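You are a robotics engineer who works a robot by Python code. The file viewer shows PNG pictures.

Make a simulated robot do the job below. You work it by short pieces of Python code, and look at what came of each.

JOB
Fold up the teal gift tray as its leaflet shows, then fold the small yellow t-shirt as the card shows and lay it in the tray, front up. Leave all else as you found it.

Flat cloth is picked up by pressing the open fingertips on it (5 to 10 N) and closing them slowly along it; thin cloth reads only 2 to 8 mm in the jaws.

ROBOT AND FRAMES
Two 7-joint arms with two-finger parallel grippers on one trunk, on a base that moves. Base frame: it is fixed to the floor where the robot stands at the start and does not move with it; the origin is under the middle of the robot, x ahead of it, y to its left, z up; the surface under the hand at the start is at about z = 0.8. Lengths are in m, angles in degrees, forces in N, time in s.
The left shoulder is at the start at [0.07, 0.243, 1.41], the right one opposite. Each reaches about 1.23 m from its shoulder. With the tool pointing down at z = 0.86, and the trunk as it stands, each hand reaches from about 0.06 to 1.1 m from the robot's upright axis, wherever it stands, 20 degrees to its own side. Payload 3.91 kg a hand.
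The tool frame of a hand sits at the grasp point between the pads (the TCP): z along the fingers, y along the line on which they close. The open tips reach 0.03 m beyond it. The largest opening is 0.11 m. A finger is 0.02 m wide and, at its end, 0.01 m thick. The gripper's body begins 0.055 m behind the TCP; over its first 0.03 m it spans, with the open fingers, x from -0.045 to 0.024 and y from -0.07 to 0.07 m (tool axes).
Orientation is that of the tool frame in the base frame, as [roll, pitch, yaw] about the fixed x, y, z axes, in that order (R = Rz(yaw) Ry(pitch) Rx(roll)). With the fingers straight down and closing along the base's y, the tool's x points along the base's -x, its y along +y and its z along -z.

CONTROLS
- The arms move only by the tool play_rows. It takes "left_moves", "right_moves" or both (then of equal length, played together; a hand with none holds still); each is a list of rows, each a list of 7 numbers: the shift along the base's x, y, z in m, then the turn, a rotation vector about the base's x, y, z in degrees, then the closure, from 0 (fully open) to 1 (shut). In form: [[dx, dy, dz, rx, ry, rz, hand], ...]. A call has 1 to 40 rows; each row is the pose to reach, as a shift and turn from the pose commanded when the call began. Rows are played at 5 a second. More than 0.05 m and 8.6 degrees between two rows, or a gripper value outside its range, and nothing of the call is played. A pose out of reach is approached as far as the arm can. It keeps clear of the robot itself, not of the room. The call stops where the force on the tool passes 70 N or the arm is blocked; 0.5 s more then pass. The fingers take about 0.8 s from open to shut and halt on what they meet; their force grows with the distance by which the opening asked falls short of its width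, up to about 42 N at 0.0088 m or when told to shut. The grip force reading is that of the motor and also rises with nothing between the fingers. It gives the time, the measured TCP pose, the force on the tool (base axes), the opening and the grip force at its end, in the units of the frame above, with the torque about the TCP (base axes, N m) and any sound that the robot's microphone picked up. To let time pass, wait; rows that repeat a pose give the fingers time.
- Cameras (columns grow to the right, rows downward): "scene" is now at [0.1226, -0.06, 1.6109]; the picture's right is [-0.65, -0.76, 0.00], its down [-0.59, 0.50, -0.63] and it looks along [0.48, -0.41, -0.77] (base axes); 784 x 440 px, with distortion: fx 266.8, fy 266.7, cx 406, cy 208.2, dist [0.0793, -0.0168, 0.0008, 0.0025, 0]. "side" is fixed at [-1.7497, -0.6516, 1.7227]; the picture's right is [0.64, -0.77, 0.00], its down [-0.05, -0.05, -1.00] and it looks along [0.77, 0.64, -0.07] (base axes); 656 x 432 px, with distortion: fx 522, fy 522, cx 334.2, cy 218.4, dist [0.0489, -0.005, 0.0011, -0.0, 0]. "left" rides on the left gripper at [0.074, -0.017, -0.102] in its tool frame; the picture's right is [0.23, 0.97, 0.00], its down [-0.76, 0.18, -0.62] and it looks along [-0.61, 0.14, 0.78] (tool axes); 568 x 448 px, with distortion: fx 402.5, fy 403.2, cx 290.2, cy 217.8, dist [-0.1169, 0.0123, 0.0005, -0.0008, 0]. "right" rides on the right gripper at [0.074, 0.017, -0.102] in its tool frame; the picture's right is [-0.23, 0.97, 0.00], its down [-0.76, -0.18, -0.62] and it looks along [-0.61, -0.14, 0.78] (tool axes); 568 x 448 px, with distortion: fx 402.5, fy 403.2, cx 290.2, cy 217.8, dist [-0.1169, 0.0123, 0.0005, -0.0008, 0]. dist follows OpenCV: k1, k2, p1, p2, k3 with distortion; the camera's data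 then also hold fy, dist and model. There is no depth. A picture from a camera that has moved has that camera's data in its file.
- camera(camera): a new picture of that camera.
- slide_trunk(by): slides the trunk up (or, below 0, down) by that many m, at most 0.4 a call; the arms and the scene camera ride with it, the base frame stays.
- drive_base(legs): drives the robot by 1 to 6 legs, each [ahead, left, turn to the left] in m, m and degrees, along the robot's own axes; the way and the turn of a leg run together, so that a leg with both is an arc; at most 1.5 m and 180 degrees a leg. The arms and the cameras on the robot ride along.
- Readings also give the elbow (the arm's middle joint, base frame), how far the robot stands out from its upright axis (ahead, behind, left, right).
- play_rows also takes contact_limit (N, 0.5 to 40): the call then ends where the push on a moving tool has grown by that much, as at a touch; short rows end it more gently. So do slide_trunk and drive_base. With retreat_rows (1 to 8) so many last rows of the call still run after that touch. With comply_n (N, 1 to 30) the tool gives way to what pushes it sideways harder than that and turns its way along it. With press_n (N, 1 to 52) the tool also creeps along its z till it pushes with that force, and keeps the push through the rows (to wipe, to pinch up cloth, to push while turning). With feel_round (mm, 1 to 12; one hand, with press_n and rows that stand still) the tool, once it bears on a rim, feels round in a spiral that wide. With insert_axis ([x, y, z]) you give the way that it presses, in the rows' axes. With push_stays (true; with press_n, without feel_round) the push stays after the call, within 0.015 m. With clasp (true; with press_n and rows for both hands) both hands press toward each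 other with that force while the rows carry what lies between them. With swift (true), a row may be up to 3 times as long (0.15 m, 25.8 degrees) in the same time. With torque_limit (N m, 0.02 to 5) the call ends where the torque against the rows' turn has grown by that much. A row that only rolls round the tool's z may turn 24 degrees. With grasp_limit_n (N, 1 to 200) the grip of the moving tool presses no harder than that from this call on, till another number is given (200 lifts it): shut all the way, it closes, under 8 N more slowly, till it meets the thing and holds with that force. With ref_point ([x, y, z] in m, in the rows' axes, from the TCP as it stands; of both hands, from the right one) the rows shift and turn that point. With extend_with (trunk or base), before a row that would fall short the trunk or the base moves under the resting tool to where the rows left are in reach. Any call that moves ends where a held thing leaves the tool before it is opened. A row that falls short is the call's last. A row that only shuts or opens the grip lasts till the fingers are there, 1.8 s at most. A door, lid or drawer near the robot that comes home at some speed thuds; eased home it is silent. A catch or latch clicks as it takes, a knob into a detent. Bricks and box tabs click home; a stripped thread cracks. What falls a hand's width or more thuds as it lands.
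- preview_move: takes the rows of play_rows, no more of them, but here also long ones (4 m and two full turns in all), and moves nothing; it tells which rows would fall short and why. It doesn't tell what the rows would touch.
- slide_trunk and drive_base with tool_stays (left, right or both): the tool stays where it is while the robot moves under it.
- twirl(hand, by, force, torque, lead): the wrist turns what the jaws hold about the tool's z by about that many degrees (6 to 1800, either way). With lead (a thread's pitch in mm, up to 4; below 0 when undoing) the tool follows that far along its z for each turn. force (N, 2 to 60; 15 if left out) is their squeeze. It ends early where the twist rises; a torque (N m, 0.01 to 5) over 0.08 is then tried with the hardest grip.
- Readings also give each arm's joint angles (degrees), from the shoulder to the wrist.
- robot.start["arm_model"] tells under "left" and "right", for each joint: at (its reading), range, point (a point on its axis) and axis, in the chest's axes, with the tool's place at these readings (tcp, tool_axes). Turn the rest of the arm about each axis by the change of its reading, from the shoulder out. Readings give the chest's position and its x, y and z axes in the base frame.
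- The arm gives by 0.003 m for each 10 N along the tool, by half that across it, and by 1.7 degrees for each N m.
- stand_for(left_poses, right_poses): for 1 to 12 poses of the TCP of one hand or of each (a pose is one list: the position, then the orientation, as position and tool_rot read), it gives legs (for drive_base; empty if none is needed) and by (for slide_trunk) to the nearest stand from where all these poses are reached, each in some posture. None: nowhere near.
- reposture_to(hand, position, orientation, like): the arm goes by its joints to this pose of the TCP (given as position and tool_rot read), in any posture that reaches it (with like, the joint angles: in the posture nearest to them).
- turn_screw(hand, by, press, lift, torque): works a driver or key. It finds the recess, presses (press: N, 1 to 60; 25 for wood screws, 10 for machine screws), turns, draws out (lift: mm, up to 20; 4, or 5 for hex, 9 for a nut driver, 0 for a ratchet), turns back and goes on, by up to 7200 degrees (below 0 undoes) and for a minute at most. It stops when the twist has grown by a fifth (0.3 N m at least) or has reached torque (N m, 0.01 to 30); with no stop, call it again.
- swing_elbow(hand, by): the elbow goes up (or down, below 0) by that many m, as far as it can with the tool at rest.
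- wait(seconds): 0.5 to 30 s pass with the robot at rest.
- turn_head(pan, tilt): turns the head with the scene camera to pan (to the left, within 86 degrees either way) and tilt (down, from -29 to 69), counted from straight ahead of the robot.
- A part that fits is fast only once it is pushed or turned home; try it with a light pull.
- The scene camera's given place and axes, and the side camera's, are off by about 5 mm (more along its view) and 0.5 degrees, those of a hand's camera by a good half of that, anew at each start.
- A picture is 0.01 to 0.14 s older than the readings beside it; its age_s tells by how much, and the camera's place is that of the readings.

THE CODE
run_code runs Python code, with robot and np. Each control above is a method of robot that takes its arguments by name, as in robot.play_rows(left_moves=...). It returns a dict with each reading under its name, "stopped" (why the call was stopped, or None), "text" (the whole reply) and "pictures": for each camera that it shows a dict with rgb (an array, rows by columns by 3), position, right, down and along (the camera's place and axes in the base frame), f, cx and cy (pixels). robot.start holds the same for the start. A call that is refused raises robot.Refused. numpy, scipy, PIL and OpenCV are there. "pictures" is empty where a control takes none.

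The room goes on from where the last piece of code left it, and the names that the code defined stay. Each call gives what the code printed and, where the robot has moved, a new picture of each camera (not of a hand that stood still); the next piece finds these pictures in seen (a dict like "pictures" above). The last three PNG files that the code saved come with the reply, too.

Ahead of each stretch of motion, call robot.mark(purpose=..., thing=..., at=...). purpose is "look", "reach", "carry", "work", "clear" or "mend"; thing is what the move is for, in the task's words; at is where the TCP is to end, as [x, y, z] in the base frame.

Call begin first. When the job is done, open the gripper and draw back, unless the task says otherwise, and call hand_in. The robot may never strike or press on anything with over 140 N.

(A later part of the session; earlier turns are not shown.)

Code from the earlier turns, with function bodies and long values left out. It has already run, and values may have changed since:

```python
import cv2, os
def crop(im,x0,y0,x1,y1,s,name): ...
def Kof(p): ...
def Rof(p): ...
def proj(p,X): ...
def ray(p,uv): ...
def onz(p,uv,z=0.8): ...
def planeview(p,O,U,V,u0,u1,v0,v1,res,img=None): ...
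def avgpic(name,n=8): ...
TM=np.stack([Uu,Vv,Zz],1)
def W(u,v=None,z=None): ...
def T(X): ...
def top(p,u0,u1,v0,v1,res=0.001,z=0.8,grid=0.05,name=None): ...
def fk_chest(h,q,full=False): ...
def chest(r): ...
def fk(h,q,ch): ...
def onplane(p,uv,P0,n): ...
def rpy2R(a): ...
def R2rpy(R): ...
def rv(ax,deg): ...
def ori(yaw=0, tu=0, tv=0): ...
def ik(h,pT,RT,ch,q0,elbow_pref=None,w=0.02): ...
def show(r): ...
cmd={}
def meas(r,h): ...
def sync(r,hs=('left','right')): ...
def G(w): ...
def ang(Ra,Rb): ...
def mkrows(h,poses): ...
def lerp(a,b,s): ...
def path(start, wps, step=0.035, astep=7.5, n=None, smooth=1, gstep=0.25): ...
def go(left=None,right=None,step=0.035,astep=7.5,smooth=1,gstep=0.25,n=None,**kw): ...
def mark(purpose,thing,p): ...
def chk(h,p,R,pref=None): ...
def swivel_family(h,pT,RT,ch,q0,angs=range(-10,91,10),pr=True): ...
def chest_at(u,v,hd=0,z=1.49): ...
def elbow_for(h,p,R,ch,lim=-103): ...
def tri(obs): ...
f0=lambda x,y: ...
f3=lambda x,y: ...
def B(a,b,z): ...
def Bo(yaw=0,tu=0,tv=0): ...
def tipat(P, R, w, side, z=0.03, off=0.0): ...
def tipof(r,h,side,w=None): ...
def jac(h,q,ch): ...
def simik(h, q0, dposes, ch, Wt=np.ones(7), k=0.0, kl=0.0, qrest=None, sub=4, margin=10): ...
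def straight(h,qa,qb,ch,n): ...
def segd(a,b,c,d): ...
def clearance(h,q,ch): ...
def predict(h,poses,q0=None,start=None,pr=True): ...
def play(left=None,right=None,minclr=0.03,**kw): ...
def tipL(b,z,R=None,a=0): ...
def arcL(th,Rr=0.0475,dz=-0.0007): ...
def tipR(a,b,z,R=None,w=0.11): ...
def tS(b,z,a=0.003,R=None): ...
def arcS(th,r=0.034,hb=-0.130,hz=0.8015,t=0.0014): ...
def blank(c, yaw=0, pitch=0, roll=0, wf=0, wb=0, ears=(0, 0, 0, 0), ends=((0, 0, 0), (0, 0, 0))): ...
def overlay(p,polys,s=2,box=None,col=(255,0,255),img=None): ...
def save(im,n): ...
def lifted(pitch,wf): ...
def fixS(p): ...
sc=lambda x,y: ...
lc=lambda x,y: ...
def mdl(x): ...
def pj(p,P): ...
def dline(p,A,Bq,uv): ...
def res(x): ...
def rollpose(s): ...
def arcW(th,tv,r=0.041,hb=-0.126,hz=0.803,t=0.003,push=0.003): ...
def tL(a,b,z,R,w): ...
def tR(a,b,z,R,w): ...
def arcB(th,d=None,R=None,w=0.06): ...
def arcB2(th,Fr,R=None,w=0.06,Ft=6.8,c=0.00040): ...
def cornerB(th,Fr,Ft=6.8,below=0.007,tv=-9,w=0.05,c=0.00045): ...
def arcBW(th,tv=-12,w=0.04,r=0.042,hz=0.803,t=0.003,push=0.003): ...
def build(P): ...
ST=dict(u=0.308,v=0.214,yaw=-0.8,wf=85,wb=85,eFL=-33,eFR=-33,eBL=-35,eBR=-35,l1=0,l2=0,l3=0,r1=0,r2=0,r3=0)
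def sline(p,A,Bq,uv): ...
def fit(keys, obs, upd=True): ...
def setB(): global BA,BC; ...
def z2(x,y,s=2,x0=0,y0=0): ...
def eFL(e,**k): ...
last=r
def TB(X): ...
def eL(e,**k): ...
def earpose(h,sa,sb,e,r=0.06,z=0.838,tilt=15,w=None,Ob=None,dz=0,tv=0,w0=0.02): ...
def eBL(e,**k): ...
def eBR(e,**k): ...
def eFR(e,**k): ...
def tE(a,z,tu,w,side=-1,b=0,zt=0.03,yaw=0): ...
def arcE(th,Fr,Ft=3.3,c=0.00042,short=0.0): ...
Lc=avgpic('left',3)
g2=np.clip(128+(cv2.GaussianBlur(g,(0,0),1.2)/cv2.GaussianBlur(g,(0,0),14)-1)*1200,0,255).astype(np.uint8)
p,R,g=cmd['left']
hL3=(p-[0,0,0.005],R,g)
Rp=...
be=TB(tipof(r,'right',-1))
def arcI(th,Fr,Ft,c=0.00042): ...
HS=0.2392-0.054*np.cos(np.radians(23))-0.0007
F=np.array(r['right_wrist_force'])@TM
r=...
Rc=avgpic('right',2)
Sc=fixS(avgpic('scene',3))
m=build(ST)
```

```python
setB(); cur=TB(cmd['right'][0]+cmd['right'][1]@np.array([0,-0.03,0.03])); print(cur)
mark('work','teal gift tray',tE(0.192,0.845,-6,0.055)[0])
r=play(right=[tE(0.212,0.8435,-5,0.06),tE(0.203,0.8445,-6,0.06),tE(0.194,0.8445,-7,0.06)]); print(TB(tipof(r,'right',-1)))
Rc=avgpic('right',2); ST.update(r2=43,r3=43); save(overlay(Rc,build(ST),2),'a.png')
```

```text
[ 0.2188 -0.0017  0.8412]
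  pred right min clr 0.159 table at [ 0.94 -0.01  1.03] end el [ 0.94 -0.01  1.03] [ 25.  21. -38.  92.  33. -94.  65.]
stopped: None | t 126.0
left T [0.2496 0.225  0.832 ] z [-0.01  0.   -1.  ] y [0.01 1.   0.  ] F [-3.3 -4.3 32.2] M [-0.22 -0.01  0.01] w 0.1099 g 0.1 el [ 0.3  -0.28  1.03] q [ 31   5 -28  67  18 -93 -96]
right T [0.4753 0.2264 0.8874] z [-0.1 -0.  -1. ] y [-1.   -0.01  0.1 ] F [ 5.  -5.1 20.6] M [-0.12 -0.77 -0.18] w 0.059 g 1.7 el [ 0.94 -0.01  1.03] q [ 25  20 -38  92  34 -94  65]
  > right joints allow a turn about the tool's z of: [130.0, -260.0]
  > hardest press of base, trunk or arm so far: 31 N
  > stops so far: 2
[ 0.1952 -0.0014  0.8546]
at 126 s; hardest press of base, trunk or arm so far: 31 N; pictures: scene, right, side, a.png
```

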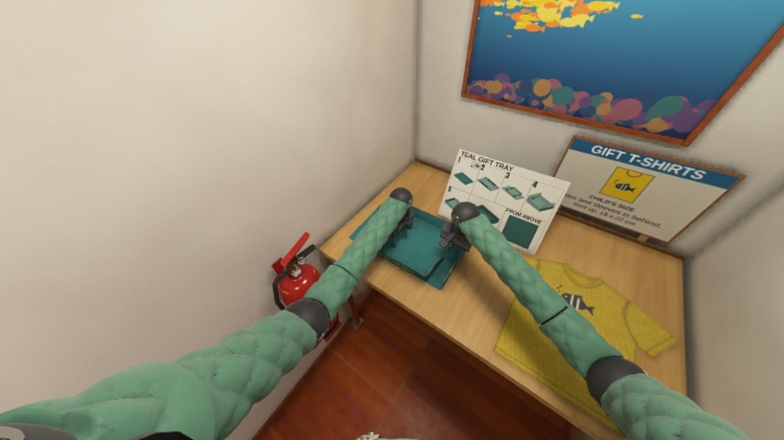

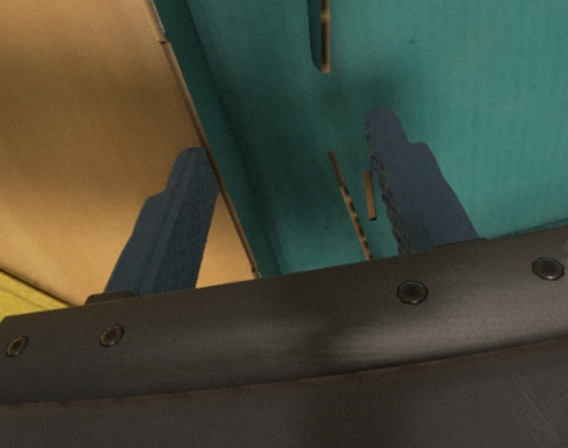

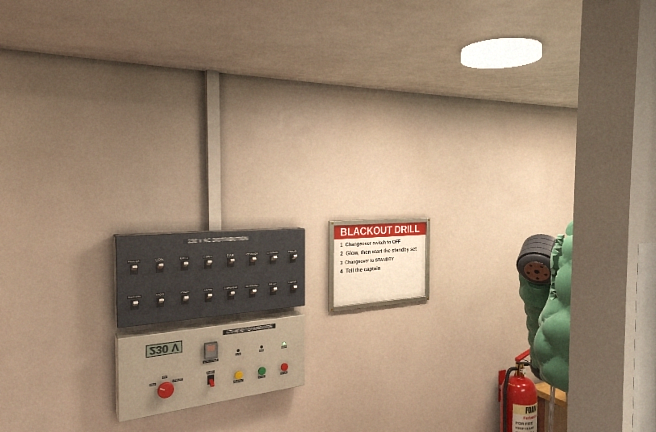

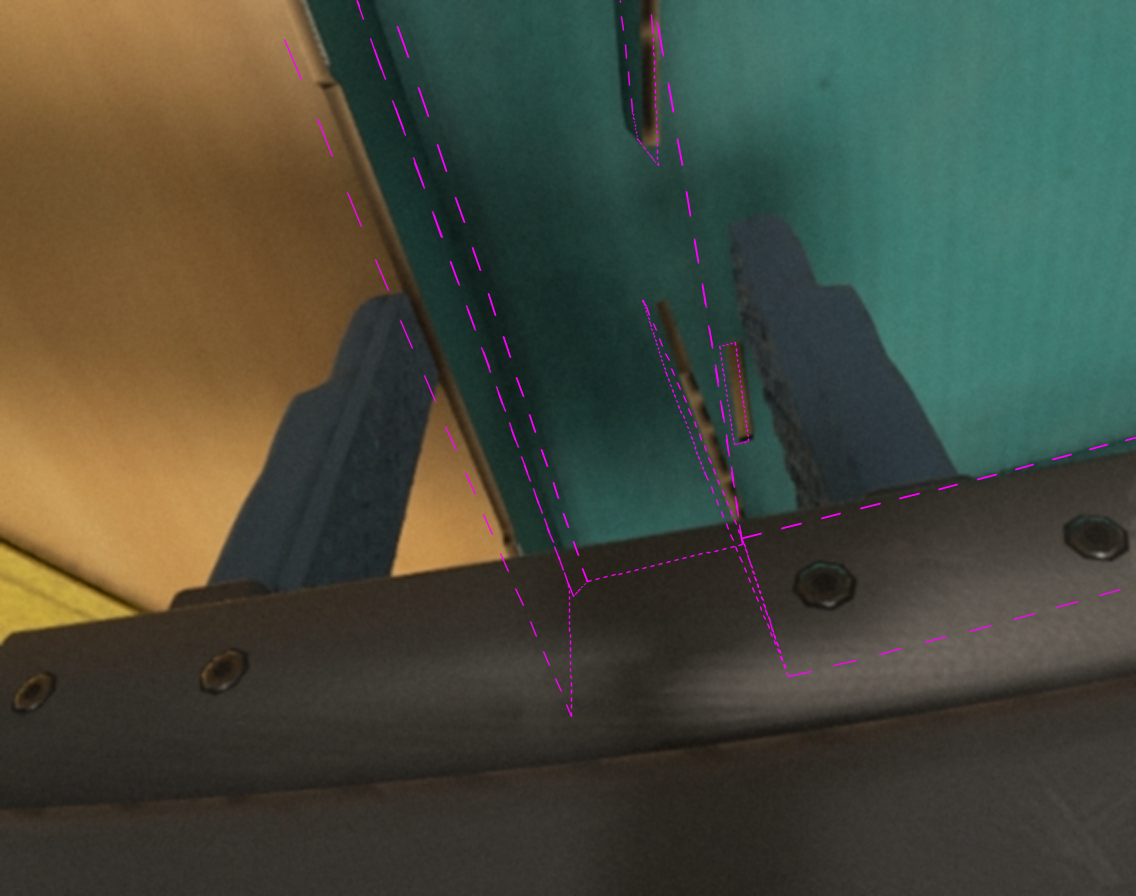

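```python
def innerflat(phi,r=0.040,tu=-9,w=0.04,push=0.0025):
    x=np.radians(phi); H2=np.array([0.1885,0.8015])+0.0065*np.array([np.cos(x/2),np.sin(x/2)])
    er=np.array([np.cos(x),np.sin(x)]); et=np.array([-np.sin(x),np.cos(x)])
    P=H2+r*er+(push-0.0015)*et
    return tE(P[0],P[1],tu,w)
mark('work','teal gift tray',innerflat(165)[0])
rel=[tE(0.204,0.852,-7,0.055),tE(0.218,0.848,-8,0.05),tE(0.231,0.840,-9,0.045),tE(0.240,0.829,-9,0.04),tE(0.235,0.825,-9,0.04)]
r=play(right=rel+[tE(0.226,0.829,-9,0.04),tE(0.217,0.835,-9,0.04),tE(0.206,0.842,-9,0.04),innerflat(90)]); print(TB(tipof(r,'right',-1)))
Ra=avgpic('right',1)
F=np.array(r['right_wrist_force'])@TM
if 3<F[0]<14 and abs(F[2])<10:
    r=play(right=[innerflat(p) for p in (106,122,138,152,165,165)]); print(TB(tipof(r,'right',-1)))
Rc=avgpic('right',2); Sc=fixS(avgpic('scene',3)); ST.update(r2=81,r3=81); m=build(ST)
save(Ra['rgb'],'c.png'); save(overlay(Rc,m,2),'a.png'); save(overlay(Sc,m,12,(410,225,500,305)),'b.png')
```

```text
pred right min clr 0.129 wallR at [ 0.99 -0.03  1.03] end el [ 0.95 -0.02  1.03] [ 24.  21. -37.  93.  34. -93.  64.]
stopped: None | t 128.2
left T [0.2496 0.225  0.832 ] z [-0.01  0.   -1.  ] y [0.01 1.   0.  ] F [-4.7 -4.8 32.1] M [-0.24 -0.01  0.07] w 0.1099 g 0.1 el [ 0.3  -0.28  1.03] q [ 31   5 -28  68  18 -93 -95]
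right T [0.4855 0.2273 0.8801] z [-0.15  0.   -0.99] y [-0.99 -0.01  0.15] F [ 3.7 -1.4  1.6] M [ 0.03 -0.17 -0.02] w 0.041 g 1.8 el [ 0.95 -0.02  1.02] q [ 23  21 -36  93  34 -92  64]
  > right joints allow a turn about the tool's z of: [140.0, -260.0]
  > hardest press of base, trunk or arm so far: 31 N
  > stops so far: 2
[ 0.1949 -0.0004  0.8474]
  pred right min clr 0.151 table at [ 0.91 -0.02  1.02] end el [ 0.91 -0.02  1.02] [ 25.  18. -38.  87.  32. -89.  63.]
stopped: None | t 129.6
left T [0.2496 0.225  0.832 ] z [-0.01  0.   -1.  ] y [0.01 1.   0.  ] F [-3.7 -4.9 32.6] M [-0.24 -0.03  0.01] w 0.1099 g 0.2 el [ 0.3  -0.28  1.03] q [ 31   5 -28  68  18 -93 -95]
right T [0.4431 0.2272 0.8519] z [-0.15  0.   -0.99] y [-0.99 -0.01  0.15] F [ 3.1 -0.7  2.9] M [ 0.06 -0.16  0.01] w 0.0408 g 0.9 el [ 0.91 -0.01  1.02] q [ 25  18 -39  87  32 -89  64]
  > right joints allow a turn about the tool's z of: [130.0, -260.0]
  > hardest press of base, trunk or arm so far: 31 N
  > stops so far: 2
[ 0.1524 -0.0001  0.8192]
at 130 s; hardest press of base, trunk or arm so far: 31 N; pictures: scene, right, side, c.png, a.png, b.png
```

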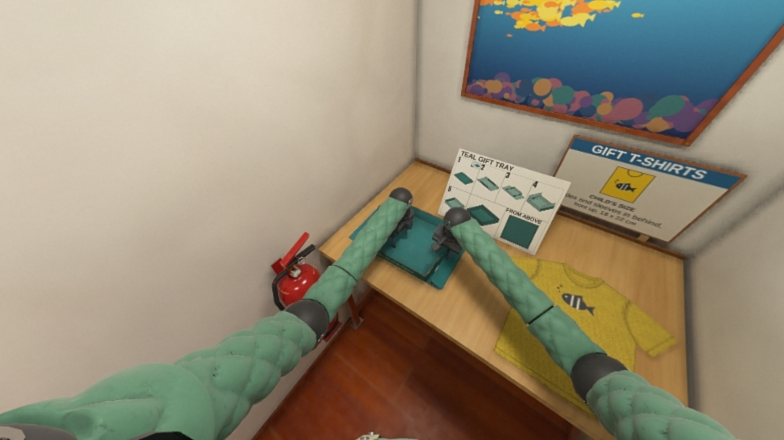

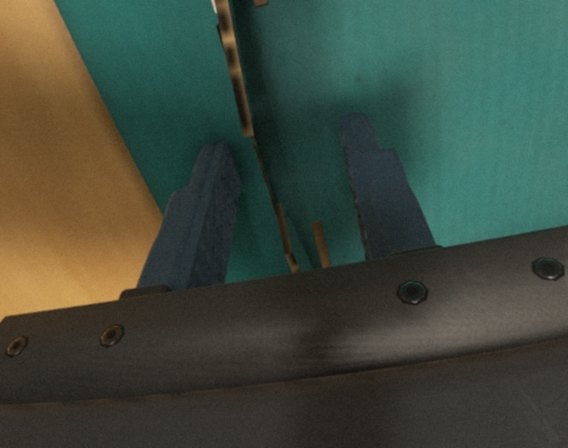

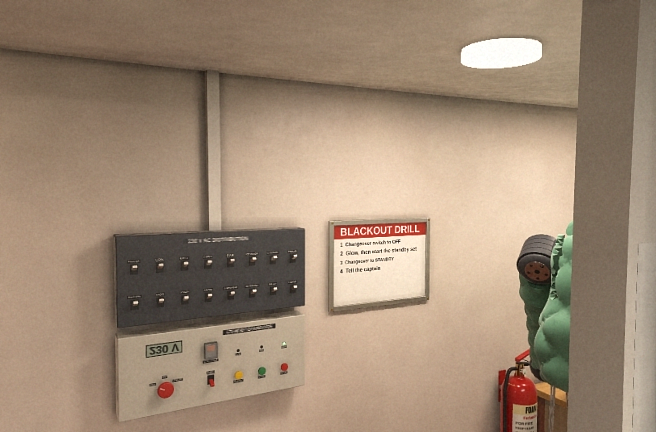

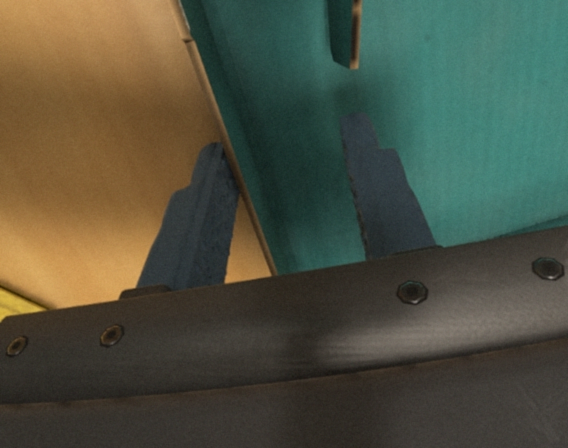

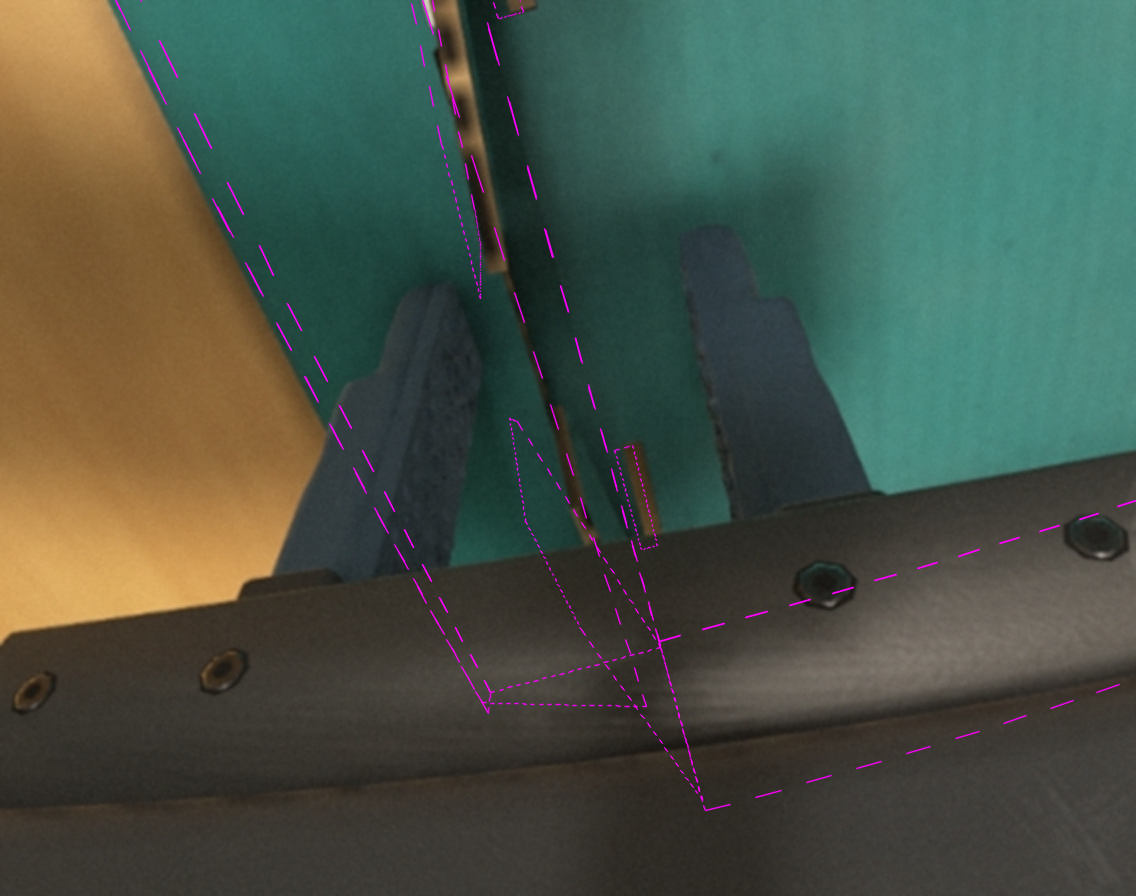

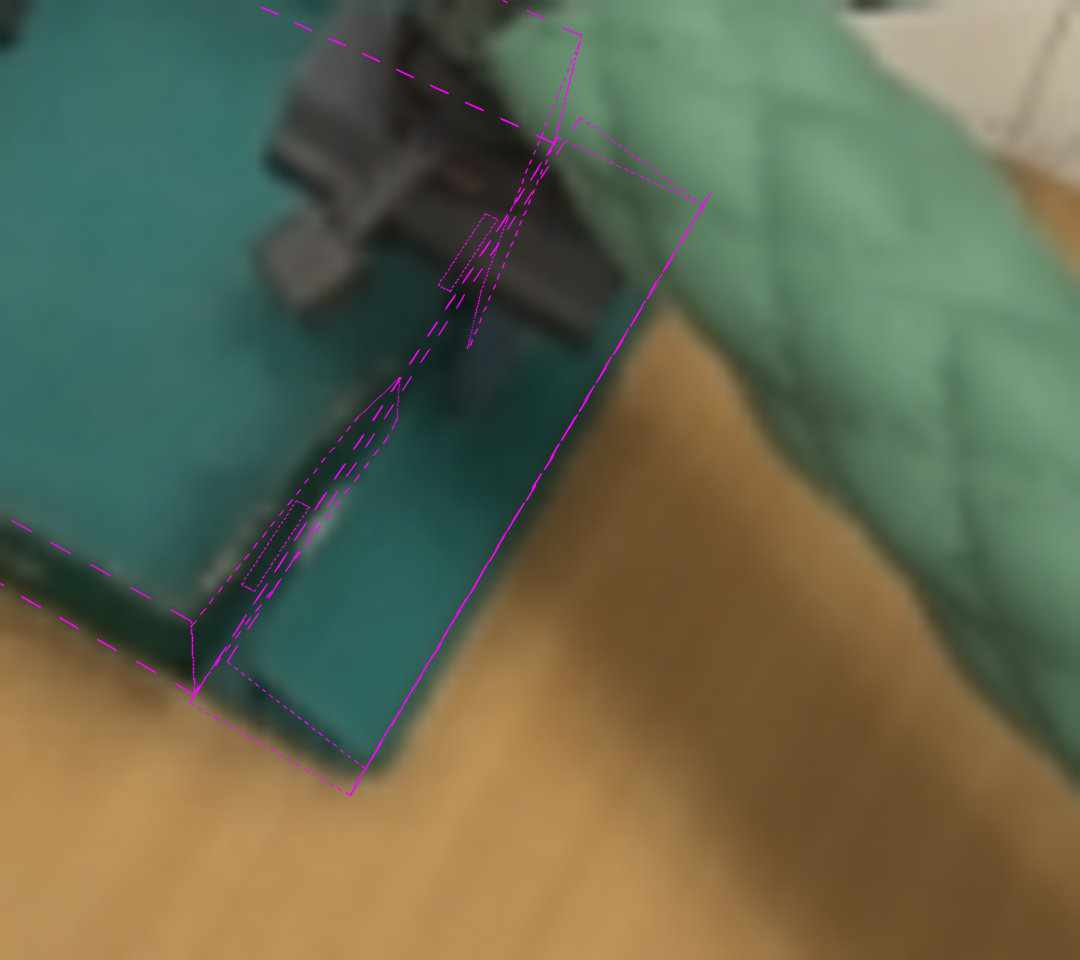

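```python
import inspect
ps=fixS(avgpic('scene')); pr=avgpic('right'); pl=avgpic('left')
save(cv2.resize(ps['rgb'],None,fx=2,fy=2,interpolation=cv2.INTER_CUBIC),'s.png')
save(cv2.resize(pr['rgb'],None,fx=1.6,fy=1.6,interpolation=cv2.INTER_CUBIC),'r.png')
save(cv2.resize(pl['rgb'],None,fx=1.6,fy=1.6,interpolation=cv2.INTER_CUBIC),'l.png')
show(last)
```

```text
stopped: None | t 129.6
left T [0.2496 0.225  0.832 ] z [-0.01  0.   -1.  ] y [0.01 1.   0.  ] F [-3.7 -4.9 32.6] M [-0.24 -0.03  0.01] w 0.1099 g 0.2 el [ 0.3  -0.28  1.03] q [ 31   5 -28  68  18 -93 -95]
right T [0.4431 0.2272 0.8519] z [-0.15  0.   -0.99] y [-0.99 -0.01  0.15] F [ 3.1 -0.7  2.9] M [ 0.06 -0.16  0.01] w 0.0408 g 0.9 el [ 0.91 -0.01  1.02] q [ 25  18 -39  87  32 -89  64]
  > right joints allow a turn about the tool's z of: [130.0, -260.0]
  > hardest press of base, trunk or arm so far: 31 N
  > stops so far: 2
at 130 s; hardest press of base, trunk or arm so far: 31 N; pictures: s.png, r.png, l.png
```

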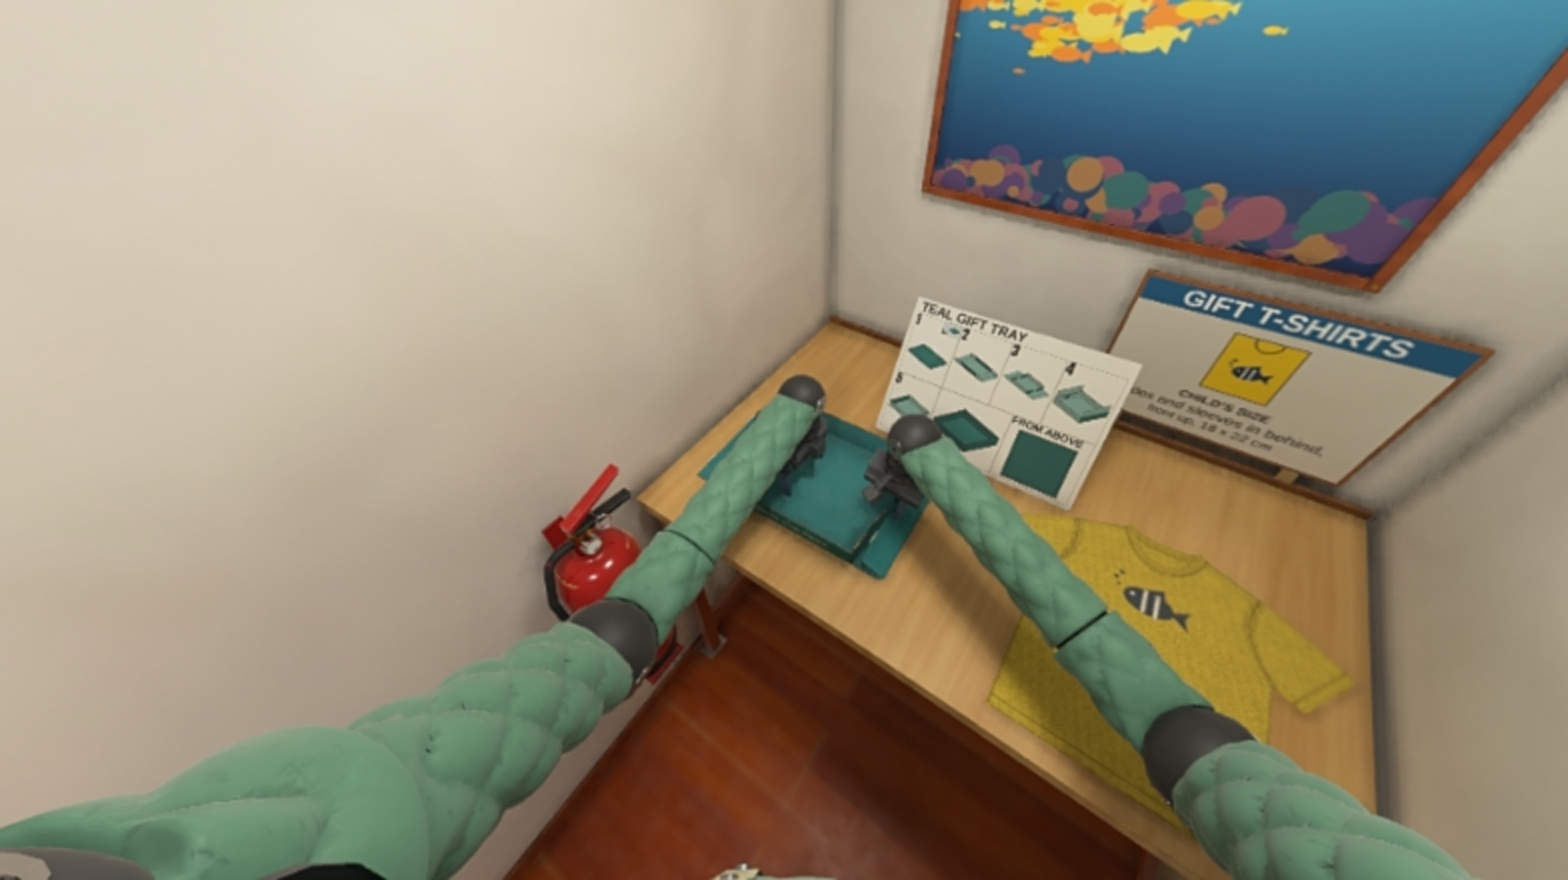

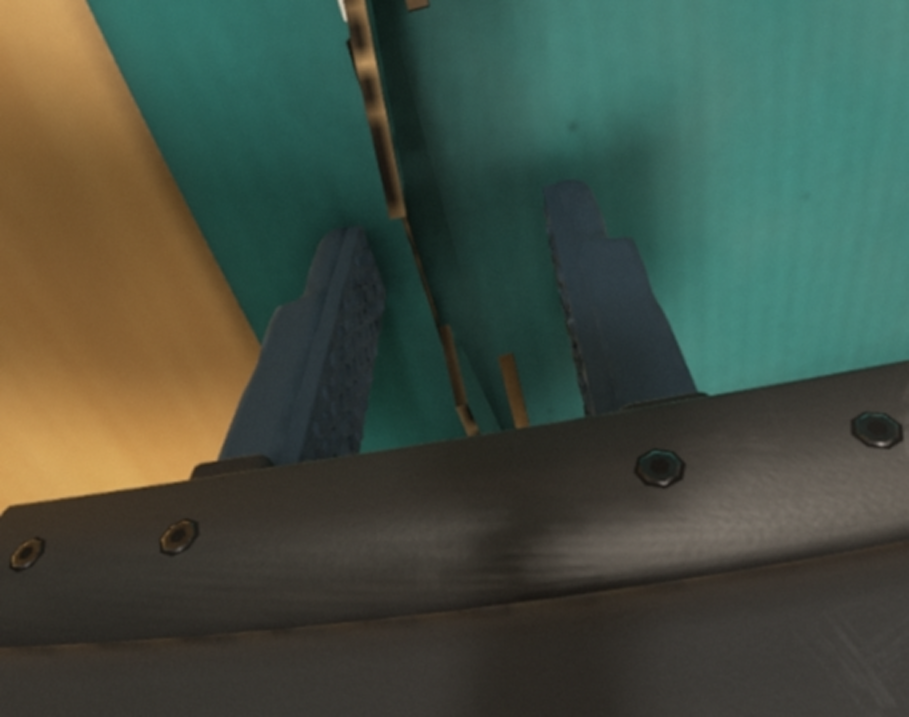

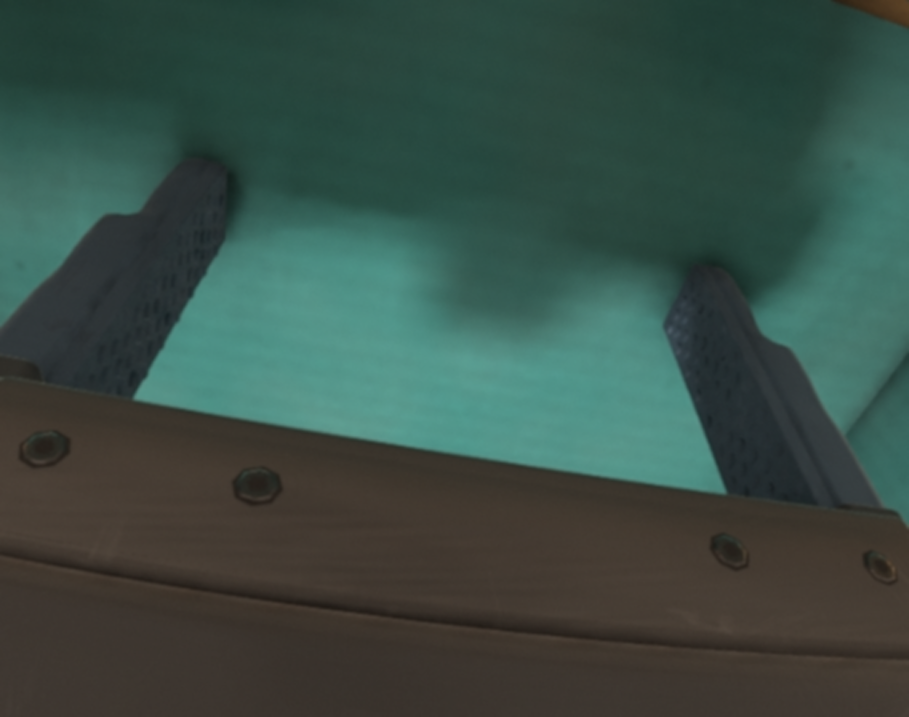

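```python
wp=[innerflat(p,push=0.0,w=w,tu=t) for p,w,t in ((150,0.045,-9),(130,0.05,-9),(110,0.058,-9),(92,0.065,-8))]
wp+=[tE(0.207,0.838,-7,0.07),tE(0.204,0.815,-7,0.07),tE(0.203,0.8025,-7,0.07)]
mark('work','teal gift tray: right end wall',wp[-1][0])
r=go(right=wp,step=0.014)
pr=avgpic('right'); ps=fixS(avgpic('scene'))
ST.update(r2=41,r3=41)
m=build(ST); sel={k:m[k] for k in ('outR','stripR','inR','earFR','earBR')}
save(overlay(pr,sel,2),'r.png')
c=pj(ps,B(0.15,0,0.82))[0].astype(int)
save(np.hstack([overlay(ps,{},6,(c[0]-55,c[1]-55,c[0]+55,c[1]+55)),overlay(ps,sel,6,(c[0]-55,c[1]-55,c[0]+55,c[1]+55))]),'s.png')
```

```text
pred right min clr 0.152 table at [ 0.94 -0.02  1.02] end el [ 0.94 -0.02  1.02] [ 23.  20. -38.  89.  32. -89.  63.]
stopped: None | t 131.6
left T [0.2496 0.225  0.832 ] z [-0.01  0.   -1.  ] y [0.01 1.   0.  ] F [-4.3 -4.8 32.4] M [-0.24 -0.01  0.04] w 0.1099 g 0.0 el [ 0.3  -0.28  1.03] q [ 31   5 -28  68  18 -93 -95]
right T [0.4793 0.2269 0.8373] z [-0.13  0.   -0.99] y [-0.99 -0.01  0.13] F [-0.4 -0.3  0.1] M [ 0.04 -0.06  0.01] w 0.0702 g 0.1 el [ 0.94 -0.02  1.02] q [ 23  20 -38  89  32 -89  63]
  > right joints allow a turn about the tool's z of: [140.0, -260.0]
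  > hardest press of base, trunk or arm so far: 31 N
  > stops so far: 2
at 132 s; hardest press of base, trunk or arm so far: 31 N; pictures: scene, right, side, r.png, s.png
```

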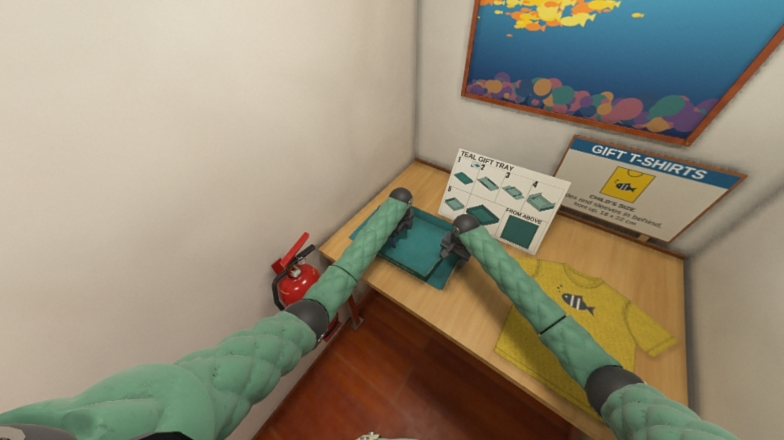

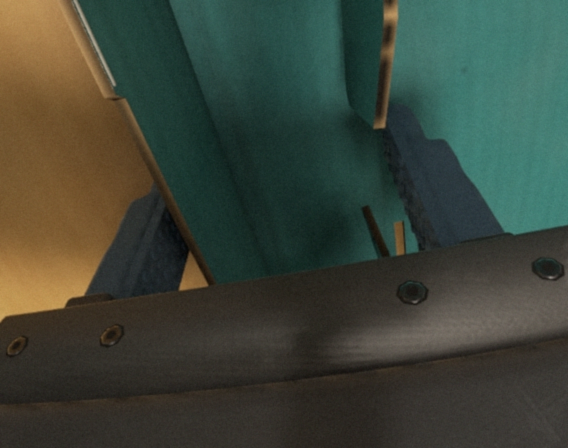

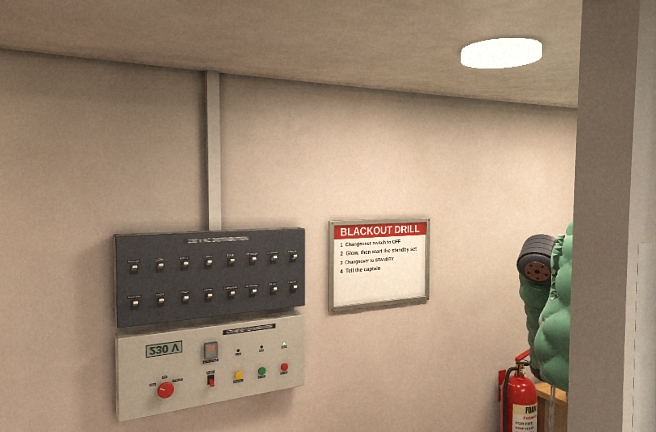

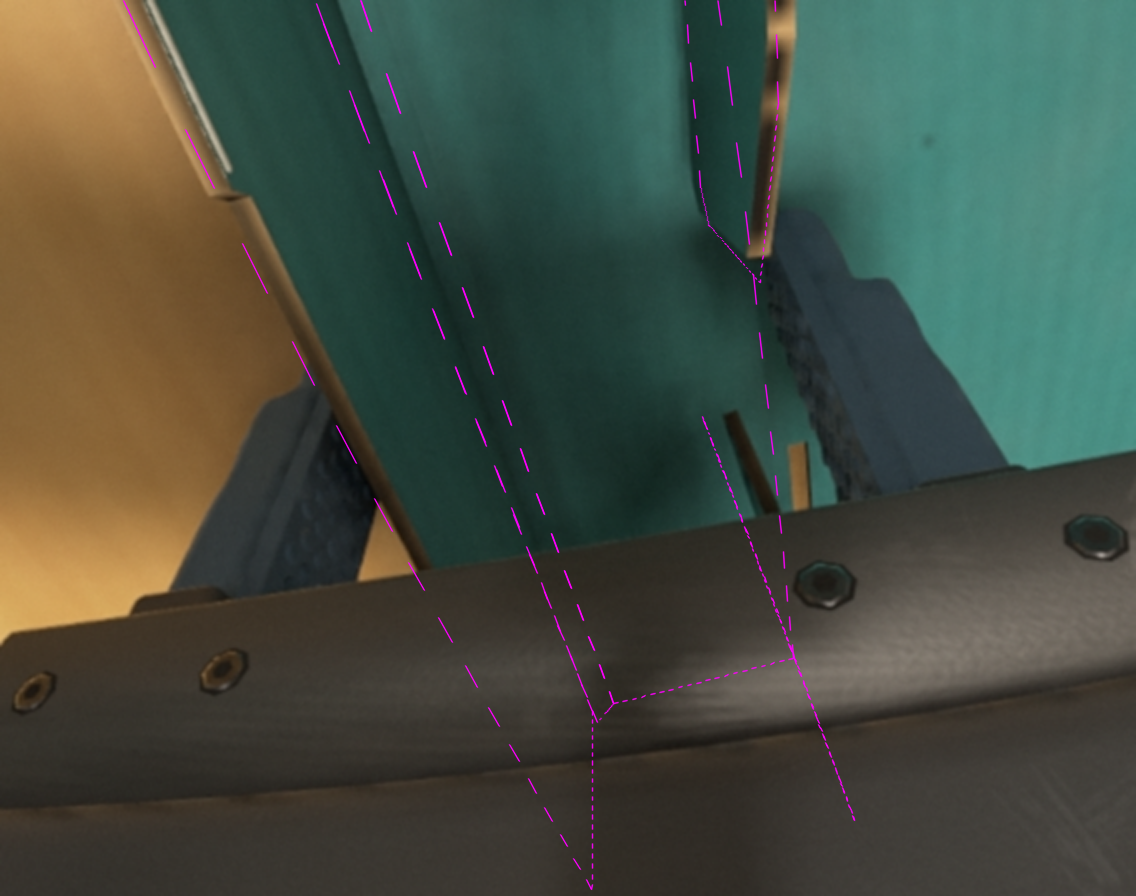

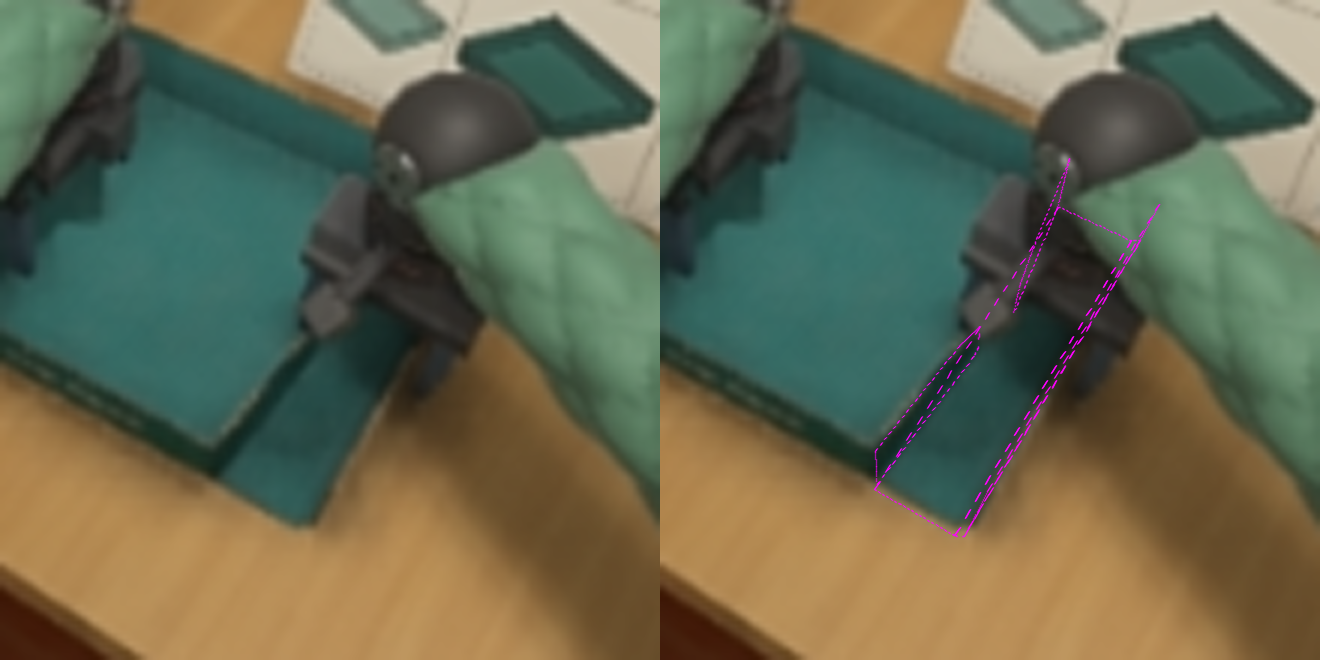

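```python
H0=np.array([0.1355,0.8015])
def arcO(th,Fr,Ft,tu=-6,w=0.07,Rc=0.0594,dl=3.5,zt=0.0250,c=0.00042):
    x=np.radians(th+dl); er=np.array([np.cos(x),np.sin(x)]); et=np.array([-np.sin(x),np.cos(x)])
    P=H0+Rc*er+c*(-Fr*er+Ft*et)
    return tE(P[0],P[1],tu,w,zt=zt)
mark('work','teal gift tray: raise right end wall',arcO(40,9,6)[0])
r=play(right=[arcO(-0.5,-8,0),arcO(-0.5,3,0),arcO(-0.5,12,0),arcO(-0.5,13,0)])
print(TB(tipof(r,'right',-1)).round(4))
```

```text
pred right min clr 0.150 table at [ 0.93 -0.02  1.02] end el [ 0.92 -0.02  1.02] [ 24.  19. -39.  87.  32. -89.  63.]
stopped: None | t 132.5
left T [0.2497 0.225  0.832 ] z [-0.01  0.   -1.  ] y [0.01 1.   0.  ] F [-7.1 -5.  31.8] M [-0.23  0.06  0.01] w 0.1099 g 0.1 el [ 0.3  -0.28  1.03] q [ 31   6 -28  68  18 -93 -95]
right T [0.468  0.2267 0.8343] z [-0.1  0.  -1. ] y [-1.   -0.01  0.1 ] F [ 9.4 -0.4  2.7] M [-0.01 -0.35  0.01] w 0.0714 g 4.3 el [ 0.93 -0.02  1.02] q [ 24  19 -39  87  31 -90  63]
  > right joints allow a turn about the tool's z of: [130.0, -260.0]
  > hardest press of base, trunk or arm so far: 31 N
  > stops so far: 2
[ 0.1942 -0.0009  0.801 ]
at 133 s; hardest press of base, trunk or arm so far: 31 N; pictures: scene, right, side
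```

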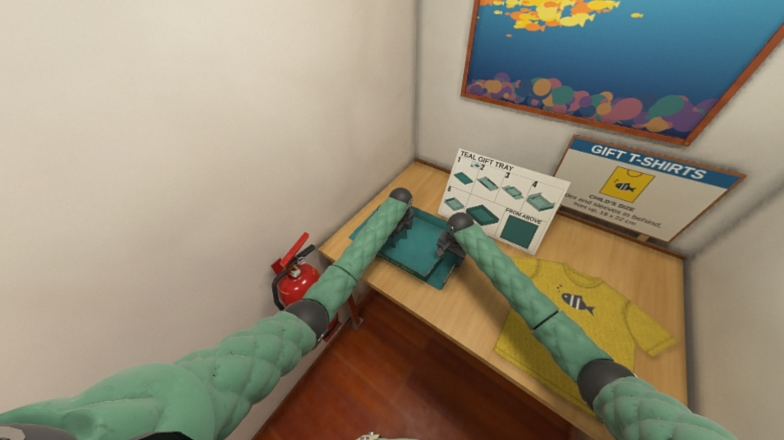

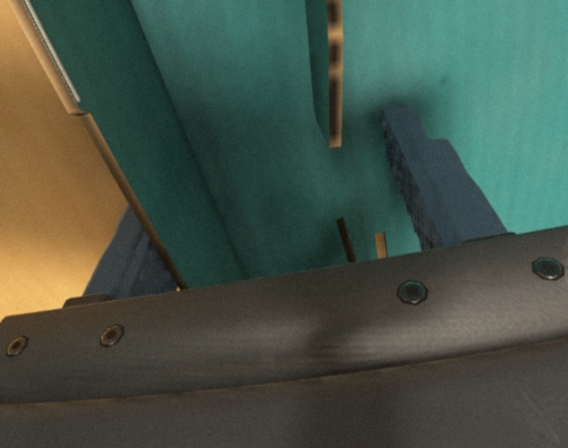

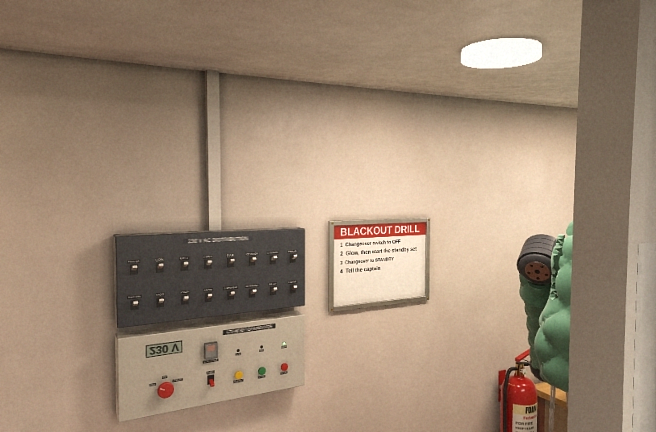

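```python
rows=[arcO(0,16,1)]+[arcO(t,f,min(6,1+t/5)) for t,f in ((3,16),(7,16),(12,16),(18,15.5),(24,15),(30,14),(36,13),(41,12),(43,12))]
r=play(right=rows)
tp=TB(tipof(r,'right',-1)); print(tp.round(4))
pr=avgpic('right'); ps=fixS(avgpic('scene'))
ST.update(r1=43,r2=42,r3=42)
m=build(ST); sel={k:m[k] for k in ('outR','stripR','inR','earFR','earBR')}
save(overlay(pr,sel,2),'r.png')
c=pj(ps,B(0.15,0,0.82))[0].astype(int)
save(np.hstack([overlay(ps,{},6,(c[0]-55,c[1]-55,c[0]+55,c[1]+55)),overlay(ps,sel,6,(c[0]-55,c[1]-55,c[0]+55,c[1]+55))]),'s.png')
```

```text
pred right min clr 0.151 table at [ 0.92 -0.02  1.02] end el [ 0.91 -0.01  1.03] [ 26.  18. -39.  89.  32. -93.  65.]
stopped: None | t 134.9
left T [0.2496 0.225  0.832 ] z [-0.01  0.   -1.  ] y [0.01 1.   0.  ] F [-4.5 -4.8 32.3] M [-0.24  0.01  0.03] w 0.1099 g 0.1 el [ 0.3  -0.28  1.03] q [ 31   5 -28  68  18 -93 -95]
right T [0.4497 0.2268 0.8736] z [-0.09  0.   -1.  ] y [-1.   -0.01  0.09] F [12.2 -1.6  6. ] M [-0.04 -0.55 -0.04] w 0.0715 g 5.5 el [ 0.91 -0.01  1.03] q [ 26  18 -39  89  32 -94  65]
  > right joints allow a turn about the tool's z of: [130.0, -260.0]
  > hardest press of base, trunk or arm so far: 31 N
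  > stops so far: 2
[ 0.1763 -0.0007  0.8407]
at 135 s; hardest press of base, trunk or arm so far: 31 N; pictures: scene, right, side, r.png, s.png
```

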